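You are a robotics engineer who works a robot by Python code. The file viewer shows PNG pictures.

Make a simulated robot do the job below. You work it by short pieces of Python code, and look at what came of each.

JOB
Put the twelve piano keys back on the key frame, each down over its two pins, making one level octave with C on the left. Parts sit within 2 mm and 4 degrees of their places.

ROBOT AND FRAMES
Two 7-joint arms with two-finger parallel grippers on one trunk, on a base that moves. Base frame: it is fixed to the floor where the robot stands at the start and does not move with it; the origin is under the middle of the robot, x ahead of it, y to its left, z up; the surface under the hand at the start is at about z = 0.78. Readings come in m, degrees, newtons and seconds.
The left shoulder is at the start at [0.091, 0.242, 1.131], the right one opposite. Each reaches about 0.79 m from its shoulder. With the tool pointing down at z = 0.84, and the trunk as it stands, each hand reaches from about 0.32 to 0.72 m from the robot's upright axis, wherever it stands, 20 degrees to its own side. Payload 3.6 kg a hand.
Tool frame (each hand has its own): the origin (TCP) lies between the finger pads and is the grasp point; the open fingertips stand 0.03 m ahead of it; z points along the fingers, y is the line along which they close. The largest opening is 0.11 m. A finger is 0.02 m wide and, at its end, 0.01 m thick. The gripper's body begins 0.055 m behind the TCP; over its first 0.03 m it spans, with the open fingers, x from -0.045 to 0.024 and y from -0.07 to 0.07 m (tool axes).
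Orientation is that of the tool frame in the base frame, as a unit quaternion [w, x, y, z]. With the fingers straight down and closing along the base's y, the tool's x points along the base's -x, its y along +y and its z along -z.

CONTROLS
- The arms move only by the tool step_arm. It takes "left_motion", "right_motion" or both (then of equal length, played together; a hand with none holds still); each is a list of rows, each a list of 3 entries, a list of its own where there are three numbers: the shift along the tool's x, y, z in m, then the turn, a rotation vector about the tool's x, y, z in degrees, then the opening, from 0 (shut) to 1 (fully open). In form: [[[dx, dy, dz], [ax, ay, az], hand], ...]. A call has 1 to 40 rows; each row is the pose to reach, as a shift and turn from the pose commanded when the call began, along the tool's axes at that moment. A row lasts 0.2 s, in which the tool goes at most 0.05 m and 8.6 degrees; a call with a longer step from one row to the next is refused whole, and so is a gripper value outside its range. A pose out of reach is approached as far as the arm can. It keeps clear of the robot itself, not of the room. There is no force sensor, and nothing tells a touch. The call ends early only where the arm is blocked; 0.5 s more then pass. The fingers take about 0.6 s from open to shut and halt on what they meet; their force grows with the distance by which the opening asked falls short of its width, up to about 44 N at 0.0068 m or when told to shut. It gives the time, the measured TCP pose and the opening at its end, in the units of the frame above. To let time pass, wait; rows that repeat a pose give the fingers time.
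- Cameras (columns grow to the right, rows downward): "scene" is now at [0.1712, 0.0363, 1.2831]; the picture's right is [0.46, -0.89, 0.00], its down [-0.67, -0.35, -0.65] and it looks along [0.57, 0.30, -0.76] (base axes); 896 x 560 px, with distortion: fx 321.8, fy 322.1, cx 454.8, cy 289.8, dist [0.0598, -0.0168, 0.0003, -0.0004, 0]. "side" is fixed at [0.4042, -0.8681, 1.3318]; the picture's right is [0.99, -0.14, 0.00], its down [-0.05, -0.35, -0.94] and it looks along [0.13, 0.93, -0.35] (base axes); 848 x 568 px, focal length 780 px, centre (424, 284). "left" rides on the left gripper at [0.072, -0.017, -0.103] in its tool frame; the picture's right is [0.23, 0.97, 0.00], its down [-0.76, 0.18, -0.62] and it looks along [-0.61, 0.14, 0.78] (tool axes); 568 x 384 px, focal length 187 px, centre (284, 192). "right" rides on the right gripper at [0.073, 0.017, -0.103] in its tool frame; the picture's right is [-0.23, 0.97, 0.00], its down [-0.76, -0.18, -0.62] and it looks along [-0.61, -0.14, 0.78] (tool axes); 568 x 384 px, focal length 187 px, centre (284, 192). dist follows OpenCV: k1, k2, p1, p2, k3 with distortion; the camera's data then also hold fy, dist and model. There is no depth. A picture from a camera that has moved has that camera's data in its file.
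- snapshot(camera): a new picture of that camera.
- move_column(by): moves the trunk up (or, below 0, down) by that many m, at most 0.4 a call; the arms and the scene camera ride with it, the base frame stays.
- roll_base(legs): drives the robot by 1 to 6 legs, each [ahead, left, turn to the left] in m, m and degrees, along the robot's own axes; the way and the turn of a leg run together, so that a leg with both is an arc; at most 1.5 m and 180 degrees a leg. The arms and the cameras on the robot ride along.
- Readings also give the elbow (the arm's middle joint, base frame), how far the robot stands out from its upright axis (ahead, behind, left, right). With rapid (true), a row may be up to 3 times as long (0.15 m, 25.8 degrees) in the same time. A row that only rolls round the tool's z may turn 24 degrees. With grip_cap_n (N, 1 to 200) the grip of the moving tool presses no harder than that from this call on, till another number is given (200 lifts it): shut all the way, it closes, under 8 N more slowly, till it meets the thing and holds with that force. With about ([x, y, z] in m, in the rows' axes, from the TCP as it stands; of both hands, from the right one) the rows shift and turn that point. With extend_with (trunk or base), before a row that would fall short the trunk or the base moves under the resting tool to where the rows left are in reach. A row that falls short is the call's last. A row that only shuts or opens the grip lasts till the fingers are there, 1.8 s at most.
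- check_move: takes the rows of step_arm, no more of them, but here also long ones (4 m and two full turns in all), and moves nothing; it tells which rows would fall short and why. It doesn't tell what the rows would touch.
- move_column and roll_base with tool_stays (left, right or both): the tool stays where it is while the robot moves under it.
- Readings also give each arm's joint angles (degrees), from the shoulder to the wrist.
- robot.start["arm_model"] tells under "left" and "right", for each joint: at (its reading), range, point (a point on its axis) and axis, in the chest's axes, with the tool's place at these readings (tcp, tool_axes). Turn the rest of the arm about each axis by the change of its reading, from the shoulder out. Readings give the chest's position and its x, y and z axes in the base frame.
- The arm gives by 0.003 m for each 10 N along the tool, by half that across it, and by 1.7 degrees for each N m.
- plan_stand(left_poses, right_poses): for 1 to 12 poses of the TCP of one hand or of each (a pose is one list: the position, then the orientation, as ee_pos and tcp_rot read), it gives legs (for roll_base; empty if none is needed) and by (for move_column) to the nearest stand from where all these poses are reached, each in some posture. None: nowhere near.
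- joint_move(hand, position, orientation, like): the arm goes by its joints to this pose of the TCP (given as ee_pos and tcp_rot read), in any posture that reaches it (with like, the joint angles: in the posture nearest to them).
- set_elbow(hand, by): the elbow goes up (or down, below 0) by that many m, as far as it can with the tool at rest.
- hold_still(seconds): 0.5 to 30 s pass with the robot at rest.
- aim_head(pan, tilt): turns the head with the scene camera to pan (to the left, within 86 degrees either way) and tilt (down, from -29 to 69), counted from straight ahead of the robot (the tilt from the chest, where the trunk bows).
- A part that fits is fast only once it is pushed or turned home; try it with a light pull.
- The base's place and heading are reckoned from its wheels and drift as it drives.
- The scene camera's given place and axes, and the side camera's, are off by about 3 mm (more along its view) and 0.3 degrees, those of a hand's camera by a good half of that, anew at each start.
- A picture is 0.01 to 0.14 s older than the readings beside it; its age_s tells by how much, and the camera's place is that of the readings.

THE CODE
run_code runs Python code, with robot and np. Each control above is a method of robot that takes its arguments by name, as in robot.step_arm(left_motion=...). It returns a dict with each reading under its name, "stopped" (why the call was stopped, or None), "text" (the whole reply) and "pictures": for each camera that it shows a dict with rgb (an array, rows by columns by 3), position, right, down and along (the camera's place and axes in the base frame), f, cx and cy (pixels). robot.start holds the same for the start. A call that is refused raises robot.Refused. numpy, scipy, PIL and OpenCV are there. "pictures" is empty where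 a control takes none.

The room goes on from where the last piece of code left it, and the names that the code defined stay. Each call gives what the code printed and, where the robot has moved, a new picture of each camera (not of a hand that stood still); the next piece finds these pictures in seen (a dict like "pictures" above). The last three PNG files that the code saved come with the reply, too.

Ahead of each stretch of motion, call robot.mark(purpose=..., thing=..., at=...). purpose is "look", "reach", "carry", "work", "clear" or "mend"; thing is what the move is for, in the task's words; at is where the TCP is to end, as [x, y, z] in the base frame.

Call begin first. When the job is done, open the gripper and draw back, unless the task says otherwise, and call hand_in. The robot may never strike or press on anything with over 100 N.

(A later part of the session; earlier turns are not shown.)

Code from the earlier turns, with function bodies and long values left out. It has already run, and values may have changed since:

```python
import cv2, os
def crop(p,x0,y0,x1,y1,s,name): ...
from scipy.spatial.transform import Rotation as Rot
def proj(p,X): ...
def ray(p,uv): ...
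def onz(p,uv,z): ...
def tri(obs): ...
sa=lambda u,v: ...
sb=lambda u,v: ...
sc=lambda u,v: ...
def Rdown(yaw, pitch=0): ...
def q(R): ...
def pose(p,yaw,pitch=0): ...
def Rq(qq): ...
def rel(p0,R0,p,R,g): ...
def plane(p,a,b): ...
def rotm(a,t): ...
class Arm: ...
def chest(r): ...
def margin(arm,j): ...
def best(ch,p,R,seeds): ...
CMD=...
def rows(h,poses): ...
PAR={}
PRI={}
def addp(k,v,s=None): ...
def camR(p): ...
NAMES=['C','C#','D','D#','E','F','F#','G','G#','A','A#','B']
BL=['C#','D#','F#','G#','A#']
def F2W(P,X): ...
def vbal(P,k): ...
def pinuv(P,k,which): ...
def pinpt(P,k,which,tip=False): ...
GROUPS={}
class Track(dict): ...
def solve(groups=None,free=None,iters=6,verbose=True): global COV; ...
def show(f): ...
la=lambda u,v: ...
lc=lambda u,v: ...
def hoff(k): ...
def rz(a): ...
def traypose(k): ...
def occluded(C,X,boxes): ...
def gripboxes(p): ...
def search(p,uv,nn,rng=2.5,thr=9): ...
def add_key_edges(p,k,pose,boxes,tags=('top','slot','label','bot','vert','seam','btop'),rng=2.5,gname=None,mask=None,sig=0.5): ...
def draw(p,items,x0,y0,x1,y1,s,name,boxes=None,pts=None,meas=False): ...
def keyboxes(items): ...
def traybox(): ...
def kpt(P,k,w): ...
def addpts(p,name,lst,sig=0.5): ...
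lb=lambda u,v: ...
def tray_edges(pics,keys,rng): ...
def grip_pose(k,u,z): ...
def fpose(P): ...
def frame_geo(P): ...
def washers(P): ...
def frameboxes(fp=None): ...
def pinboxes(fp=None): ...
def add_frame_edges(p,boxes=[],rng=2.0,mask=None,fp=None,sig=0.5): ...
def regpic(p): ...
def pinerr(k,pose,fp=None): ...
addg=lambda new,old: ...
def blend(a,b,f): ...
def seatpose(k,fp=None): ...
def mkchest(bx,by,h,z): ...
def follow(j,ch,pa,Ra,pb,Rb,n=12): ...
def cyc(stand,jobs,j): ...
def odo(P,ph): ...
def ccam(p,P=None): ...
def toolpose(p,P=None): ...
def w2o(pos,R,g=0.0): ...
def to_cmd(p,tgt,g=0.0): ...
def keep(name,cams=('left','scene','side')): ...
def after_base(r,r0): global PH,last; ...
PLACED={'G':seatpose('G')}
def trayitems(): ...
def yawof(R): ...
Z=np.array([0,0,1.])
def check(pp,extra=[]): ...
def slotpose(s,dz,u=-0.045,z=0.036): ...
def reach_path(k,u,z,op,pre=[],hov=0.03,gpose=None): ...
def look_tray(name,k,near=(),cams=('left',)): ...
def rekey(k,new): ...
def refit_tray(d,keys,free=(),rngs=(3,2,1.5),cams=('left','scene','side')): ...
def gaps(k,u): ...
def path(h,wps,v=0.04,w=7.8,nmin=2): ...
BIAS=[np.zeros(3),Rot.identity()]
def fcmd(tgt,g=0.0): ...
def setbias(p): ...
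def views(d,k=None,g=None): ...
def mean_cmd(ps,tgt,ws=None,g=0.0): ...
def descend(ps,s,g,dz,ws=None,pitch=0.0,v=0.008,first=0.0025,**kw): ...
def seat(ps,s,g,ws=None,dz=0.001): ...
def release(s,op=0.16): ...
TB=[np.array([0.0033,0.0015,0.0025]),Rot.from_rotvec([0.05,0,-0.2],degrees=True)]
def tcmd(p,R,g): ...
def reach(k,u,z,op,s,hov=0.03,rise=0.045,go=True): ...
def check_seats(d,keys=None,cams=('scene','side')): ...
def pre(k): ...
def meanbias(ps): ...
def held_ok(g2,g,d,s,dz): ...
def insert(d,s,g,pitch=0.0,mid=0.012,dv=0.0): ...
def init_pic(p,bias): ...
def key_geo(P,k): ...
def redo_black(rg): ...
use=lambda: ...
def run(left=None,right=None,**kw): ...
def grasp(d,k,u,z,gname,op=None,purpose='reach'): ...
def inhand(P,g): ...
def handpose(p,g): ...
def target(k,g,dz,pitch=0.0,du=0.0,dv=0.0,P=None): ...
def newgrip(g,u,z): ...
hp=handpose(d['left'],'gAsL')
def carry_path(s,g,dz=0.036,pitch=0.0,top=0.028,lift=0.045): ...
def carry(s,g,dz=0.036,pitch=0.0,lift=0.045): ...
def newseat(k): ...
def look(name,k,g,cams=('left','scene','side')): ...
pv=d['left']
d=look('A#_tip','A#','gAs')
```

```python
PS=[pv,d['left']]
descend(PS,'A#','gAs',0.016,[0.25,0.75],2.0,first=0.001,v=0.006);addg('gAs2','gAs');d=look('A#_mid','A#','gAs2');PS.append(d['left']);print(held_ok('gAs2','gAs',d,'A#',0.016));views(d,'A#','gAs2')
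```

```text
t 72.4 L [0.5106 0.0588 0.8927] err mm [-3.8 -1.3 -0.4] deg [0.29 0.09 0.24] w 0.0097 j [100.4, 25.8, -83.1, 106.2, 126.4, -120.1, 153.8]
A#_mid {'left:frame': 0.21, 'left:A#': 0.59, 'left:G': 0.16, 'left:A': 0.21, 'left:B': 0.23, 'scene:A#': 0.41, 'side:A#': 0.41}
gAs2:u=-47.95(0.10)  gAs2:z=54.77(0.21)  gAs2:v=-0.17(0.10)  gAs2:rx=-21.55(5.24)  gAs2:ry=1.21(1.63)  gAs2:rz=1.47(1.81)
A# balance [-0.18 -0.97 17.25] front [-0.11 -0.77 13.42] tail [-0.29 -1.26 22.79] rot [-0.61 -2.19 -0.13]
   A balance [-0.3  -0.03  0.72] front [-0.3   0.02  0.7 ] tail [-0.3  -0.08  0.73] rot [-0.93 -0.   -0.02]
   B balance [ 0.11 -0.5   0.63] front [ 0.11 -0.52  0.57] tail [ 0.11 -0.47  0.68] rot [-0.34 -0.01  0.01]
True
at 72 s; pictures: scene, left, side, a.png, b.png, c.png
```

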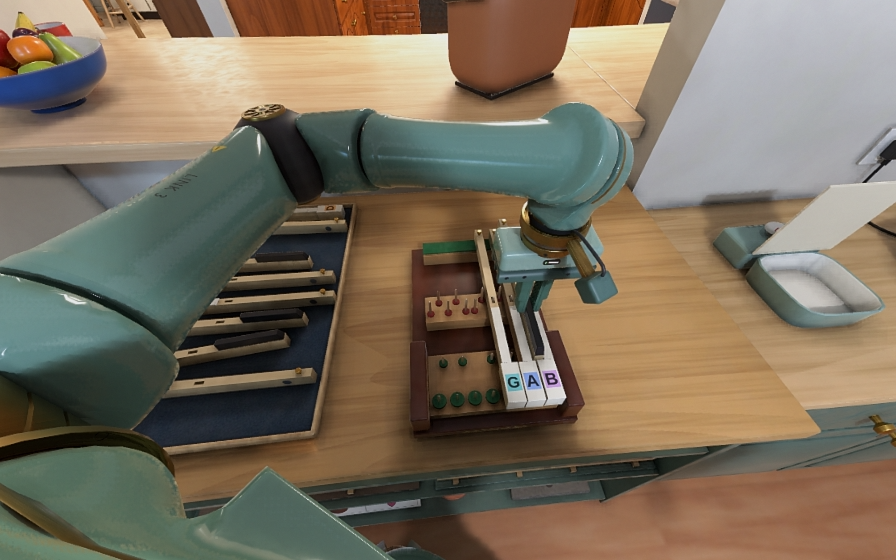

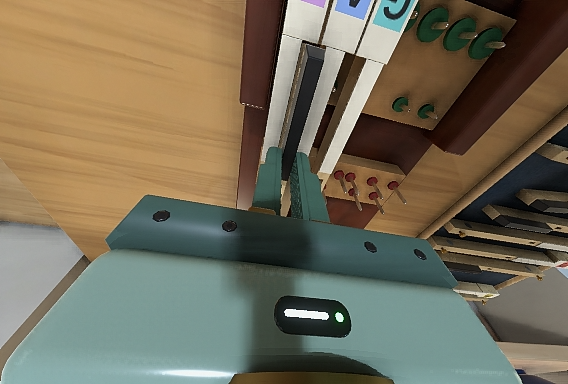

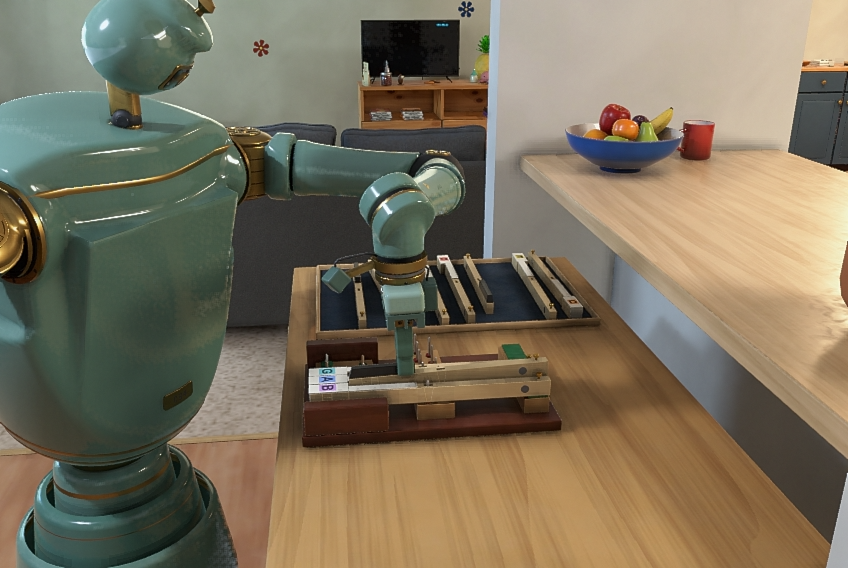

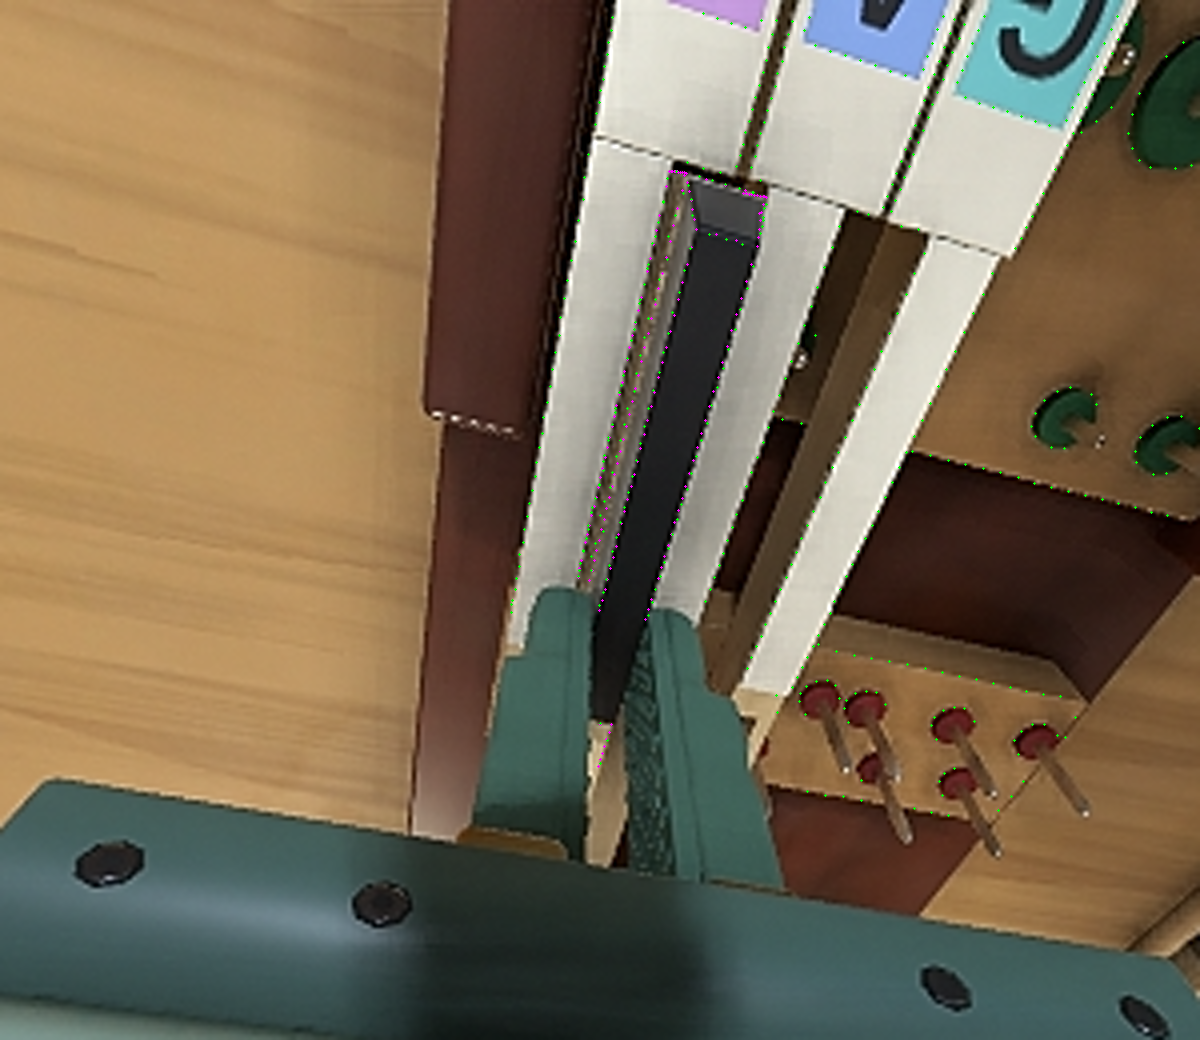

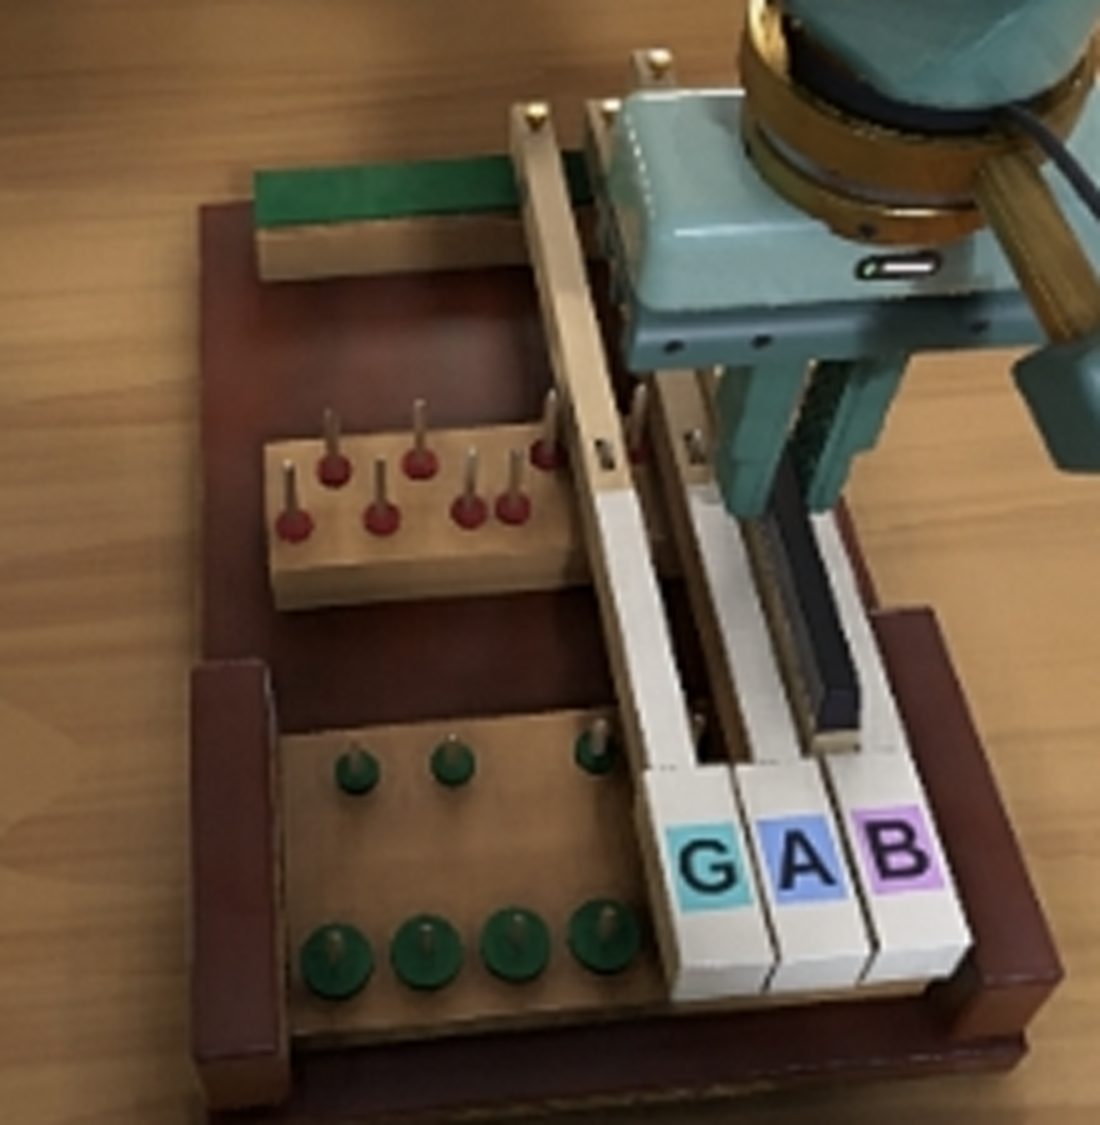

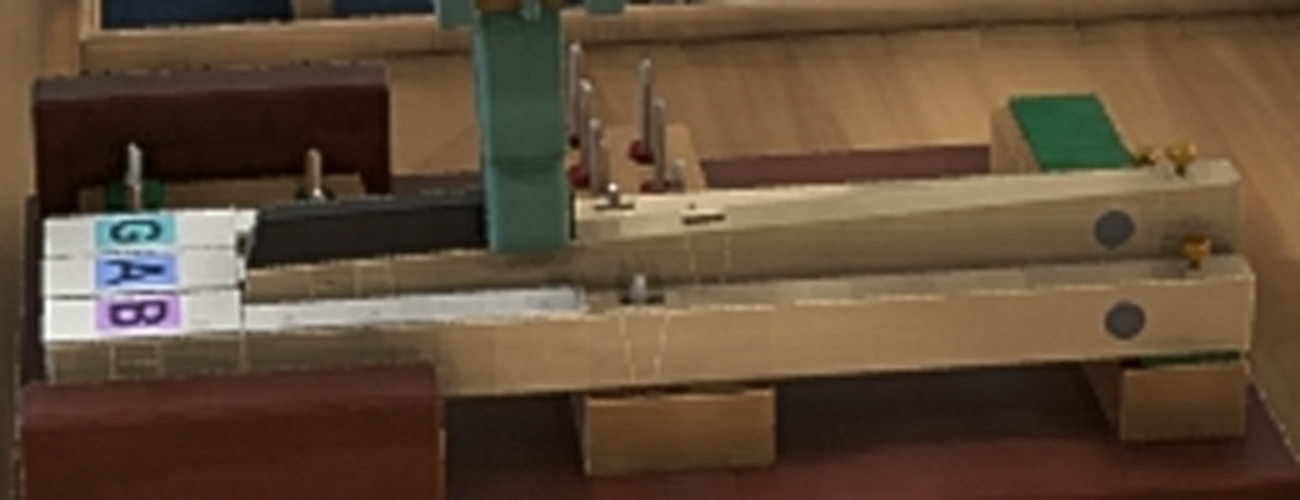

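```python
def seat(ps,s,g,ws=None,dz=0.001,via=None):
    c=mean_cmd(ps,target(s,g,dz),ws);wp=[c]
    if via: wp=[mean_cmd(ps,target(s,g,*via),ws),c]
    run(path('left',wp,v=0.006));addg(g+'3',g)
    d=look(s+'_seat',s,g+'3');t,R=handpose(d['left'],g+'3')(PAR)
    ok=abs(t[2]-PAR['zB']-dz)<0.0018 and abs(PAR[g+'3:z']-PAR[g+':z'])<0.0008 and abs(PAR[g+'3:ry']-PAR[g+':ry'])<0.01
    print('seated',ok);return d,ok
d,ok=seat(PS,'A#','gAs',[0.2,0.4,0.4],dz=0.0015,via=(0.008,1.7))
meanbias(PS+[d['left']]);views(d)
if ok:
    release('A#',0.14);ok,pp=reach('D',-0.045,0.006,0.2,'D',rise=0.03)
    if ok: d=pre('D')
```

```text
t 73.6 L [0.5139 0.0608 0.8799] err mm [-2.5  0.5  0. ] deg [-0.38  0.23  0.2 ] w 0.0097 j [96.7, 26.6, -81.0, 105.6, 124.9, -119.7, 151.7]
A#_seat {'left:frame': 0.2, 'left:A#': 0.57, 'left:G': 0.16, 'left:A': 0.22, 'left:B': 0.27, 'scene:A#': 0.71, 'side:A#': 0.51}
gAs3:u=-47.68(0.12)  gAs3:z=55.15(0.21)  gAs3:v=0.19(0.10)  gAs3:rx=-20.50(5.67)  gAs3:ry=-2.77(1.71)  gAs3:rz=0.16(1.83)
A# balance [-0.47 -0.16  2.84] front [-0.47  0.18  2.56] tail [-0.48 -0.64  3.25] rot [-1.28 -0.16 -0.19]
   A balance [-0.35  0.01  0.71] front [-0.36 -0.01  0.69] tail [-0.35  0.04  0.71] rot [-1.04 -0.    0.01]
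   B balance [ 0.04 -0.3   0.62] front [ 0.05 -0.18  0.75] tail [ 0.04 -0.44  0.51] rot [ 0.48  0.04 -0.05]
seated True
bias [3.9248 0.6884 0.4873] [ 0.0138 -0.1233 -0.2984]
t 74.1 L [0.5144 0.0603 0.8793] err mm [-2.  -0.  -0.6] deg [0.19 0.22 0.09] w 0.0157 j [96.9, 26.3, -81.4, 105.0, 125.3, -120.0, 151.8]
18 every row is in reach
t 78.7 L [0.8549 0.4816 0.852 ] err mm [-3.5 -0.3 -1.2] deg [-0.21  0.    0.03] w 0.0218 j [94.1, 65.1, -77.9, 49.1, 119.6, -107.5, 141.0]
G balance [-0.06  0.19  0.8 ] front [-0.07  0.54  0.86] tail [-0.06 -0.25  0.75] rot [-0.4   0.02 -0.15]
A balance [-0.2   0.19  0.81] front [-0.2   0.02  0.83] tail [-0.2   0.41  0.77] rot [-1.11  0.01  0.07]
B balance [ 0.17 -0.58  0.62] front [ 0.18 -0.39  0.66] tail [ 0.17 -0.82  0.55] rot [-0.17  0.02 -0.08]
A# balance [-0.16  0.02  0.72] front [-0.16  0.32  0.82] tail [-0.16 -0.4   0.58] rot [-0.72  0.06 -0.17]
{'D_pre_scene:frame': (198, 0.25), 'D_pre_scene:G': (160, 0.26), 'D_pre_scene:A': (155, 0.4), 'D_pre_scene:B': (118, 0.43), 'D_pre_scene:A#': (88, 0.82), 'D_pre_left:E': (118, 0.13), 'D_pre_left:D': (137, 0.28)}
tool in key axes [-44.21   1.72  67.16] rot [-0.13  0.11 -0.16]
at 79 s; pictures: scene, left, side, b.png, c.png, a.png
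```

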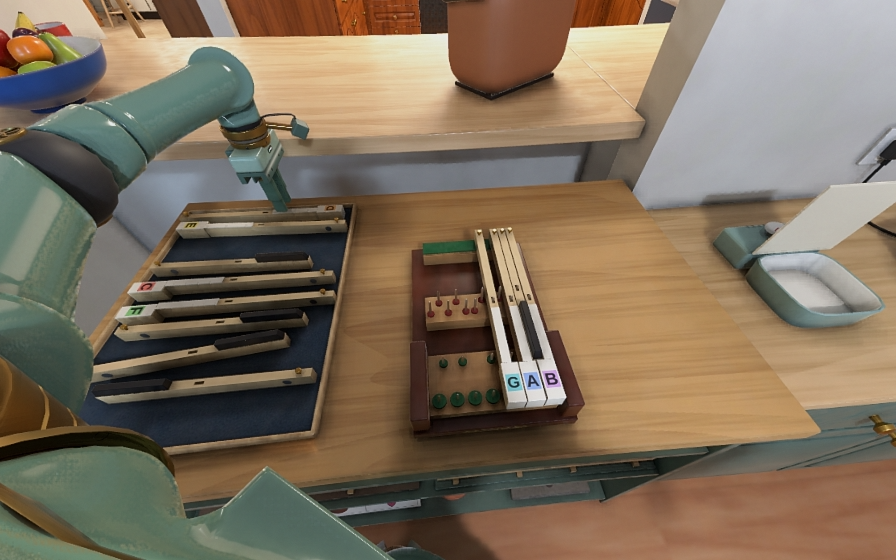

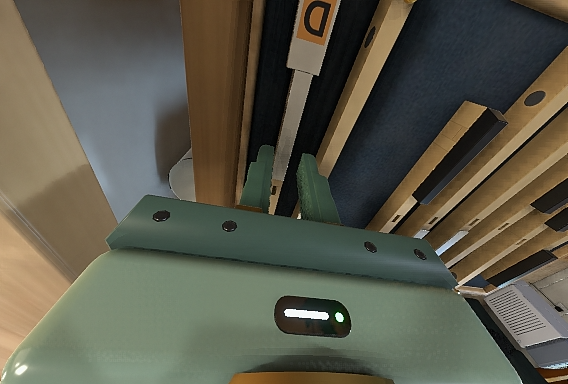

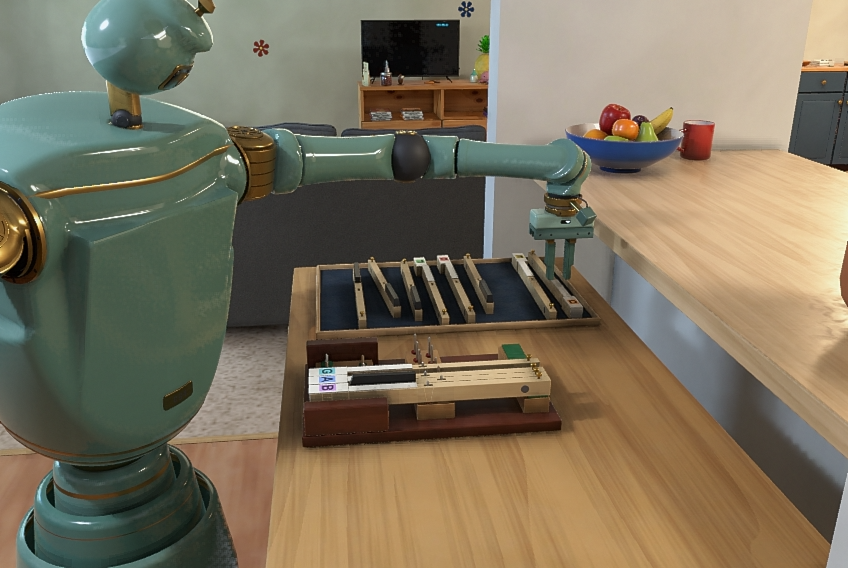

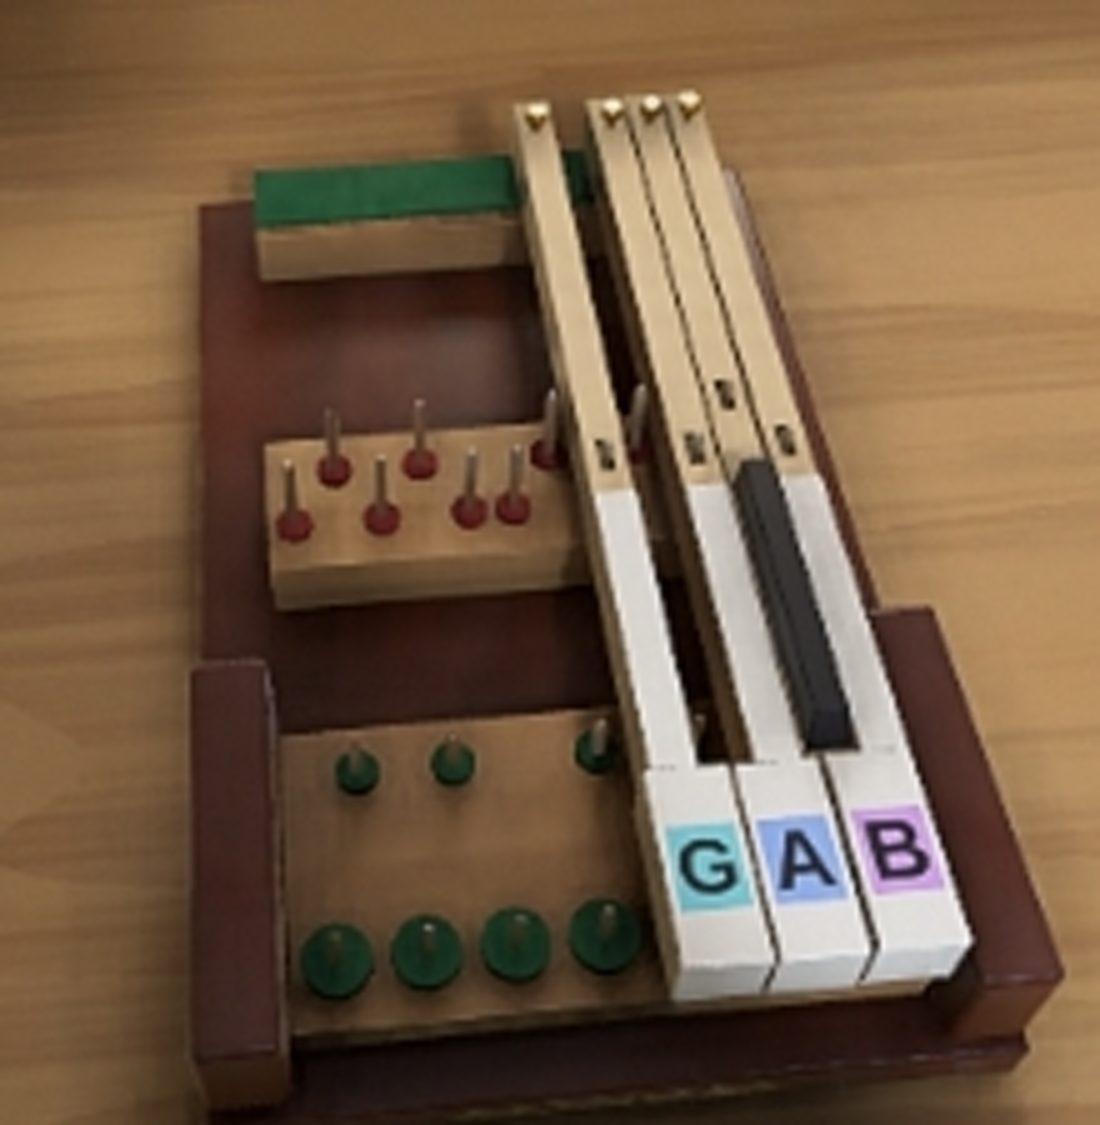

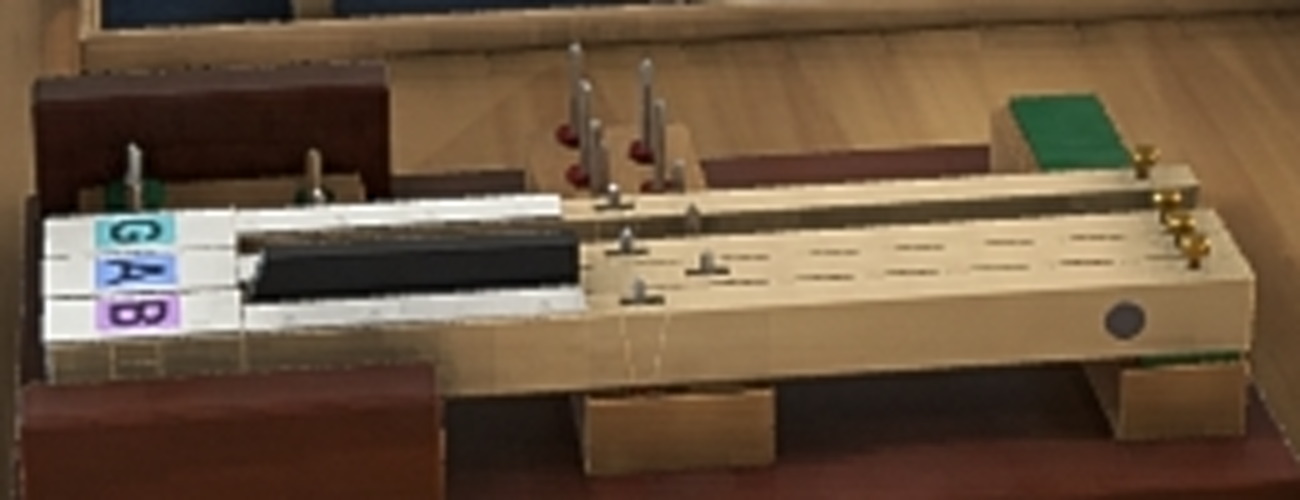

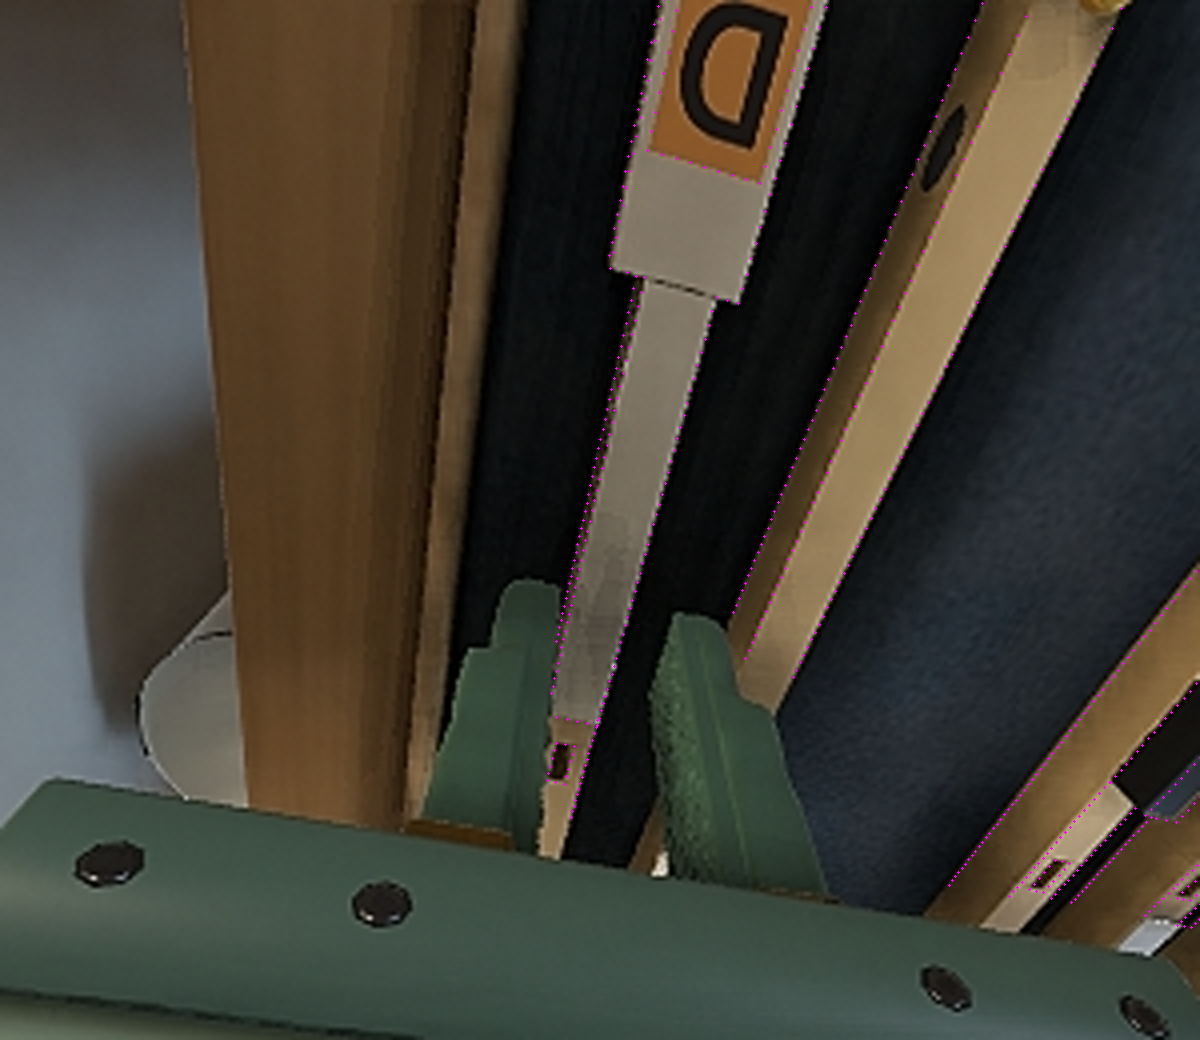

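```python
TB[0]=np.array([0.0044,0.0005,0.0015])
grasp(d,'D',-0.045,0.006,'gD');d=carry('D','gD')
```

```text
4 every row is in reach
t 79.9 L [0.8568 0.4814 0.82  ] err mm [-3.3  0.3 -2. ] deg [-0.16  0.52  0.36] w 0.0218 j [90.4, 63.0, -77.7, 45.4, 118.2, -103.0, 137.7]
t 80.5 L [0.8566 0.4816 0.8205] err mm [-3.5  0.5 -1.5] deg [-0.16 -0.13  0.19] w 0.0118 j [90.2, 63.6, -77.7, 46.6, 117.8, -102.4, 137.9]
{'gD_left:D': (119, 0.23)}
gD:u=-45.20(0.12)  gD:z=37.12(0.61)  gD:v=0.09(0.12)  gD:rx=-0.26(4.89)  gD:ry=0.68(7.43)  gD:rz=-2.23(1.47)
18 every row is in reach
t 84.6 L [0.4993 0.1697 0.8952] err mm [-1.7 -0.6 -1.1] deg [0.09 0.05 0.12] w 0.0117 j [98.8, 45.4, -80.7, 128.4, 130.0, -119.2, 156.3]
D_over {'left:frame': 0.23, 'left:D': 0.21, 'left:G': 0.35, 'left:A': 0.29, 'left:B': 0.17, 'left:A#': 0.15, 'scene:D': 0.3, 'side:D': 0.45}
gD:u=-45.17(0.06)  gD:z=37.05(0.17)  gD:v=-0.01(0.10)  gD:rx=0.30(4.37)  gD:ry=1.21(1.33)  gD:rz=-2.39(1.05)
D balance [ 0.92 -0.7  36.53] front [ 0.92 -0.21 36.51] tail [ 0.92 -1.3  36.54] rot [ 0.14 -0.01 -0.21]
at 85 s; pictures: scene, left, side, a.png, b.png, c.png
```

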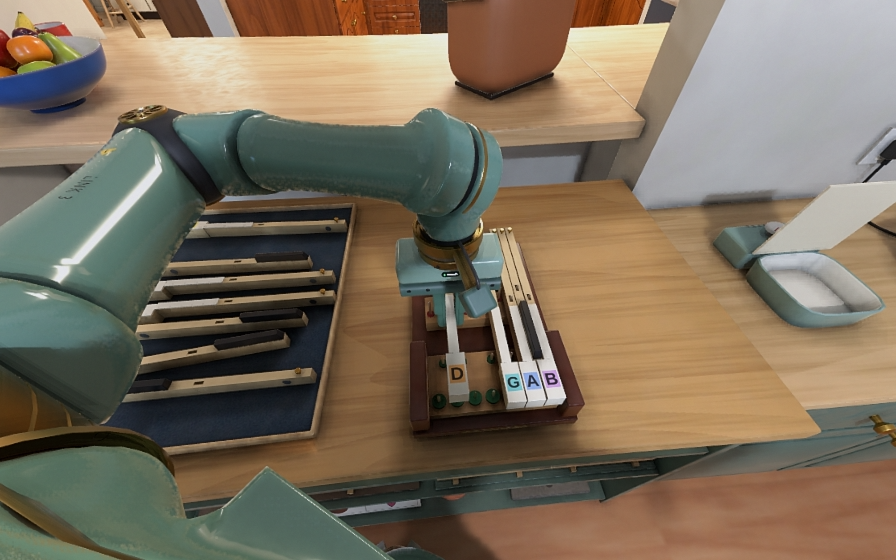

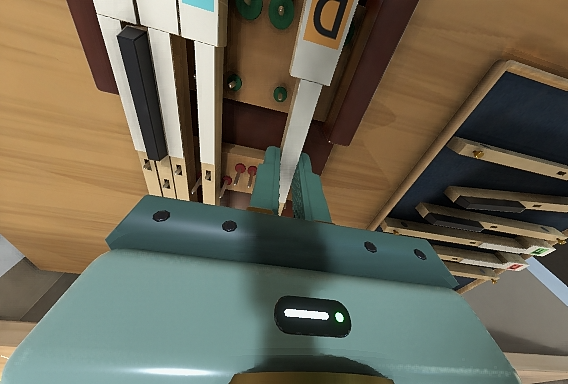

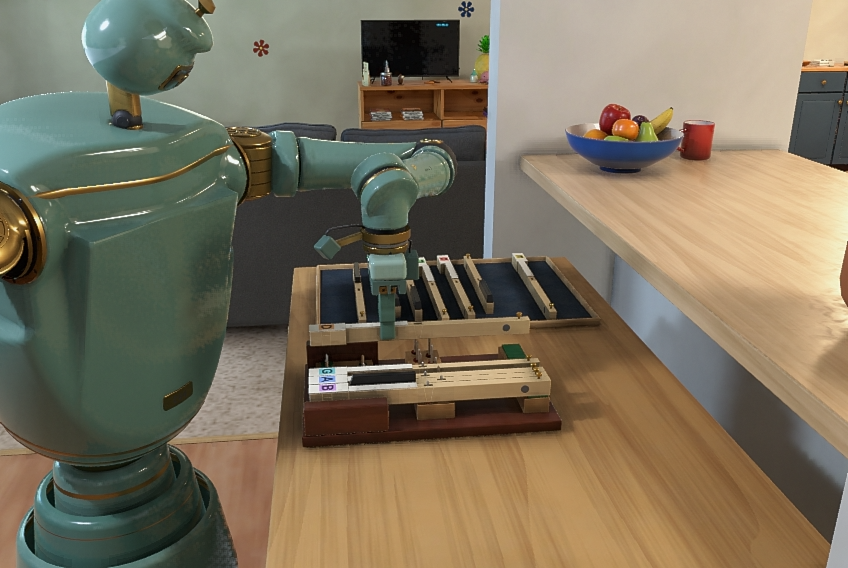

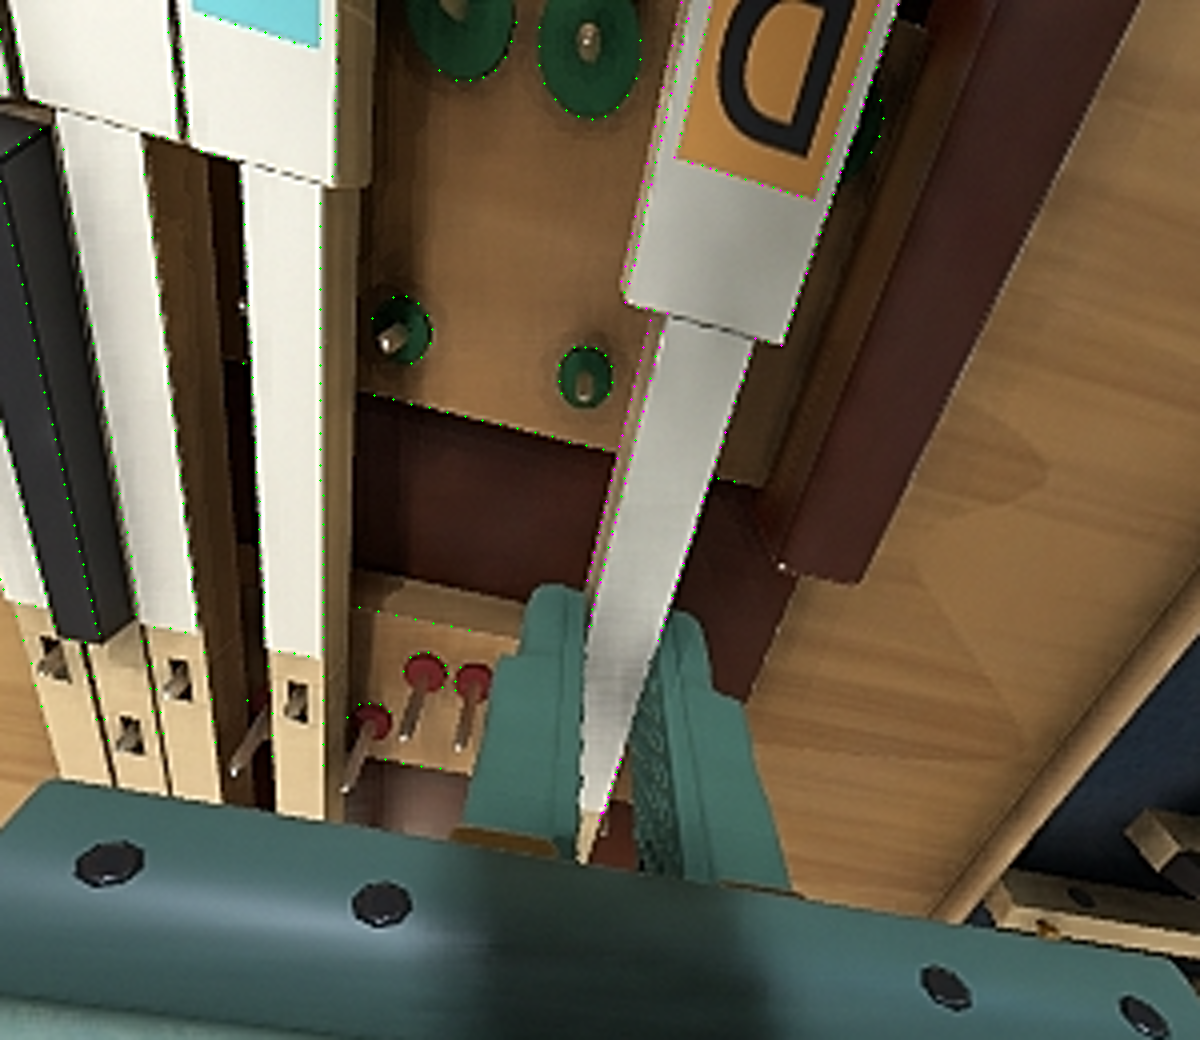

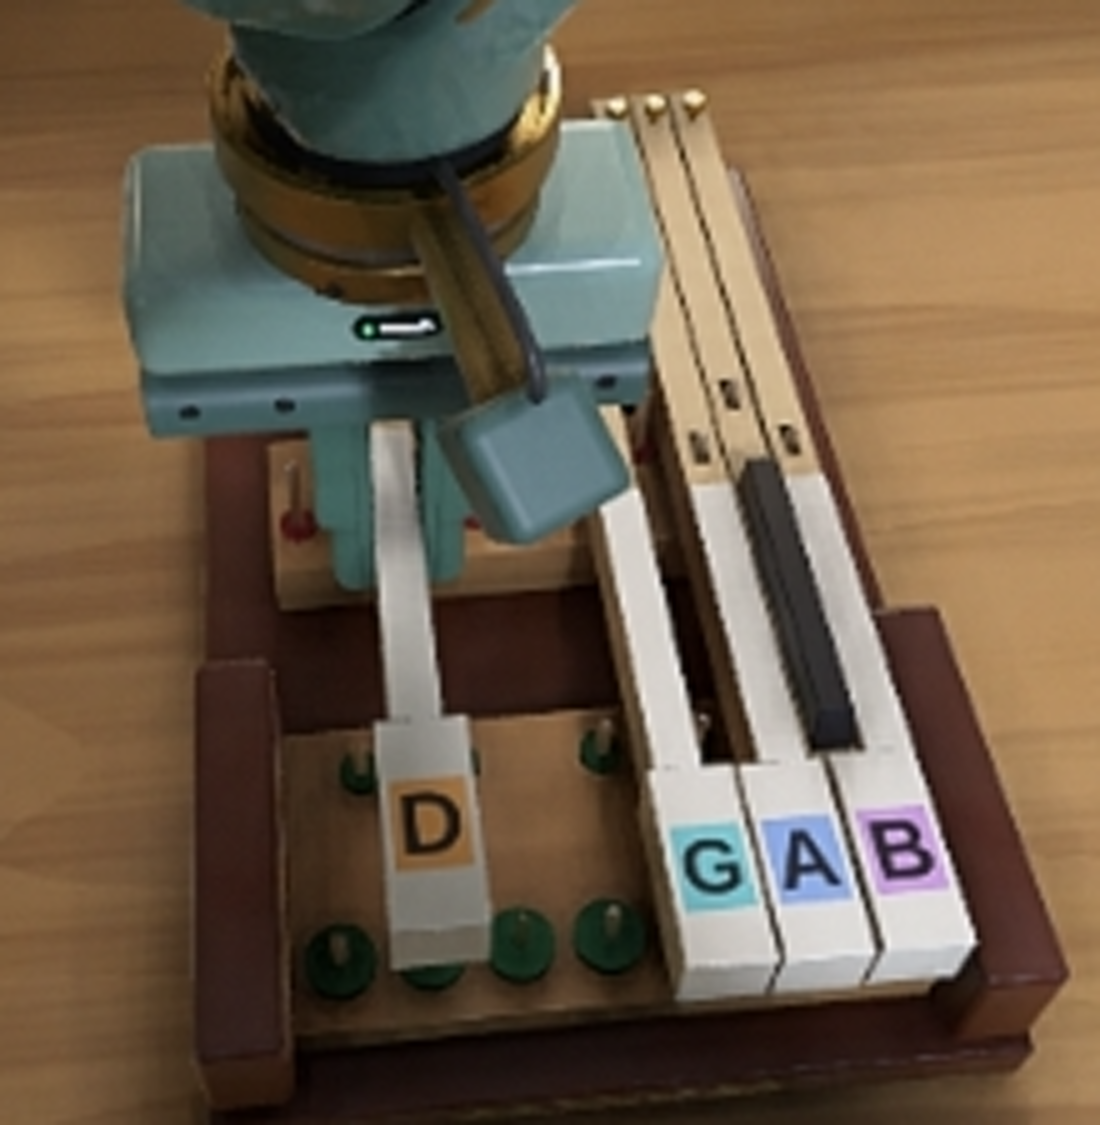

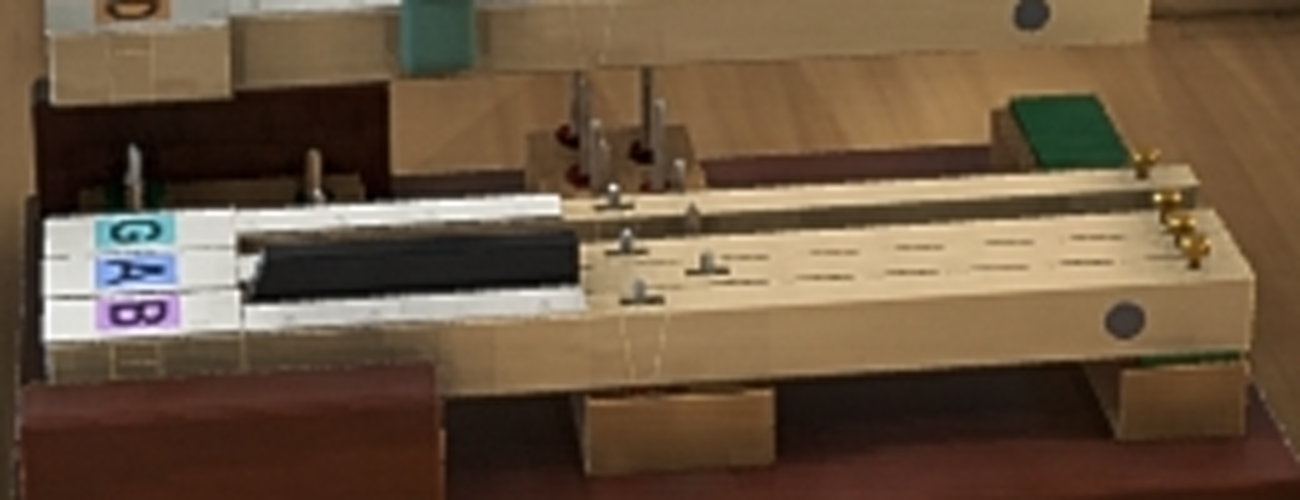

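```python
def insert(d,s,g,pitch=0.0,mid=0.012,dv=0.0,thr=0.0011):
    ps=[d['left']];ws=[1.0];b,f=pinerr(s,handpose(d['left'],g))
    if max(abs(b[0]),abs(b[1]-dv),abs(f[1]-dv))>thr:
        run(path('left',[to_cmd(d['left'],target(s,g,0.0325,pitch,dv=dv))],v=0.004));d=look(s+'_tip',s,g);ps.append(d['left']);ws=[0.45,0.55]
        b,f=pinerr(s,handpose(d['left'],g))
        if max(abs(b[0]),abs(b[1]))>0.0015: print('off');return d,False,ps
        c=mean_cmd(ps,target(s,g,mid,pitch,dv=dv),ws);first=0.0012
    else:
        tg=target(s,g,mid,pitch,dv=dv);c=blend(fcmd(tg),to_cmd(d['left'],tg),0.75);first=0.003
    h=CMD['left'][0][2]-c[0][2];run(path('left',[(c[0]+Z*(h-first),c[1],0),c],v=[0.003,0.008]))
    addg(g+'2',g);d=look(s+'_mid',s,g+'2');ps.append(d['left'])
    ok=held_ok(g+'2',g,d,s,mid);print('on pin',ok);return d,ok,ps
d,ok,PS=insert(d,'D','gD')
if ok: d,ok=seat(PS,'D','gD')
views(d);meanbias(PS+[d['left']])
if ok:
    release('D');ok,pp=reach('E',-0.045,0.006,0.2,'E')
    if ok: d=pre('E')
```

```text
D balance [ 0.92 -0.7  36.53] front [ 0.92 -0.21 36.51] tail [ 0.92 -1.3  36.54] rot [ 0.14 -0.01 -0.21]
t 86.0 L [0.4962 0.1704 0.8721] err mm [-4.1 -0.4  0.2] deg [ 0.08 -0.18 -0.04] w 0.0117 j [95.2, 45.3, -81.7, 128.8, 124.7, -117.6, 155.6]
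D_mid {'left:frame': 0.18, 'left:D': 0.16, 'left:G': 0.25, 'left:A': 0.23, 'left:B': 0.11, 'left:A#': 0.15, 'scene:D': 0.32, 'side:D': 0.42}
gD2:u=-45.16(0.06)  gD2:z=37.02(0.16)  gD2:v=-0.03(0.09)  gD2:rx=-1.30(4.37)  gD2:ry=-0.75(1.34)  gD2:rz=-3.06(1.00)
D balance [-0.78 -0.55 13.09] front [-0.78 -0.16 12.42] tail [-0.78 -1.02 13.91] rot [ 0.05 -0.29 -0.17]
on pin True
t 87.1 L [0.4976 0.1712 0.8606] err mm [-3.1  0.1  0.1] deg [-0.18 -0.16 -0.13] w 0.0117 j [92.9, 45.7, -81.6, 129.1, 121.7, -116.4, 154.5]
D_seat {'left:frame': 0.22, 'left:D': 0.22, 'left:G': 0.26, 'left:A': 0.23, 'left:B': 0.1, 'left:A#': 0.15, 'scene:D': 0.38, 'side:D': 0.42}
gD3:u=-45.18(0.06)  gD3:z=36.97(0.16)  gD3:v=-0.06(0.09)  gD3:rx=-1.59(4.39)  gD3:ry=0.01(1.34)  gD3:rz=-2.83(0.97)
D balance [-0.8  -0.16  1.46] front [-0.8   0.35  0.96] tail [-0.8  -0.8   2.09] rot [-0.54 -0.22 -0.22]
seated True
bias [ 3.902   1.2226 -0.3894] [-0.0026  0.0456  0.0061]
t 87.6 L [0.4974 0.1707 0.8606] err mm [-3.3 -0.4  0.1] deg [-0.18  0.07  0.1 ] w 0.0179 j [93.0, 45.6, -81.7, 128.8, 121.9, -116.3, 154.6]
18 every row is in reach
t 91.6 L [0.8173 0.5716 0.8488] err mm [-4.3  2.1 -3.4] deg [-0.04  0.32  0.27] w 0.0218 j [72.0, 77.1, -52.3, 57.7, 117.3, -110.9, -44.1]
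G balance [-0.02  0.16  0.79] front [-0.03  0.53  0.78] tail [-0.02 -0.29  0.81] rot [-0.37 -0.01 -0.16]
A balance [-0.21  0.25  0.78] front [-0.21  0.21  0.85] tail [-0.21  0.32  0.69] rot [-0.71  0.03  0.02]
B balance [ 0.2  -0.61  0.64] front [ 0.21 -0.37  0.67] tail [ 0.2  -0.91  0.58] rot [-0.19  0.02 -0.1 ]
A# balance [-0.13  0.05  0.76] front [-0.13 -0.1   0.9 ] tail [-0.13  0.25  0.55] rot [-1.29  0.08  0.08]
D balance [-0.57 -0.03  0.7 ] front [-0.57 -0.26  0.72] tail [-0.57  0.25  0.67] rot [0.03 0.01 0.1 ]
{'E_pre_scene:frame': (149, 0.3), 'E_pre_scene:G': (158, 0.26), 'E_pre_scene:A': (155, 0.42), 'E_pre_scene:B': (120, 0.44), 'E_pre_scene:A#': (88, 0.79), 'E_pre_scene:D': (117, 0.3), 'E_pre_left:b4b': (157, 0.23), 'E_pre_left:E': (162, 0.18)}
tool in key axes [-46.23  -1.66  65.49] rot [-0.3  -0.03  0.21]
at 92 s; pictures: scene, left, side, b.png, c.png, a.png
```

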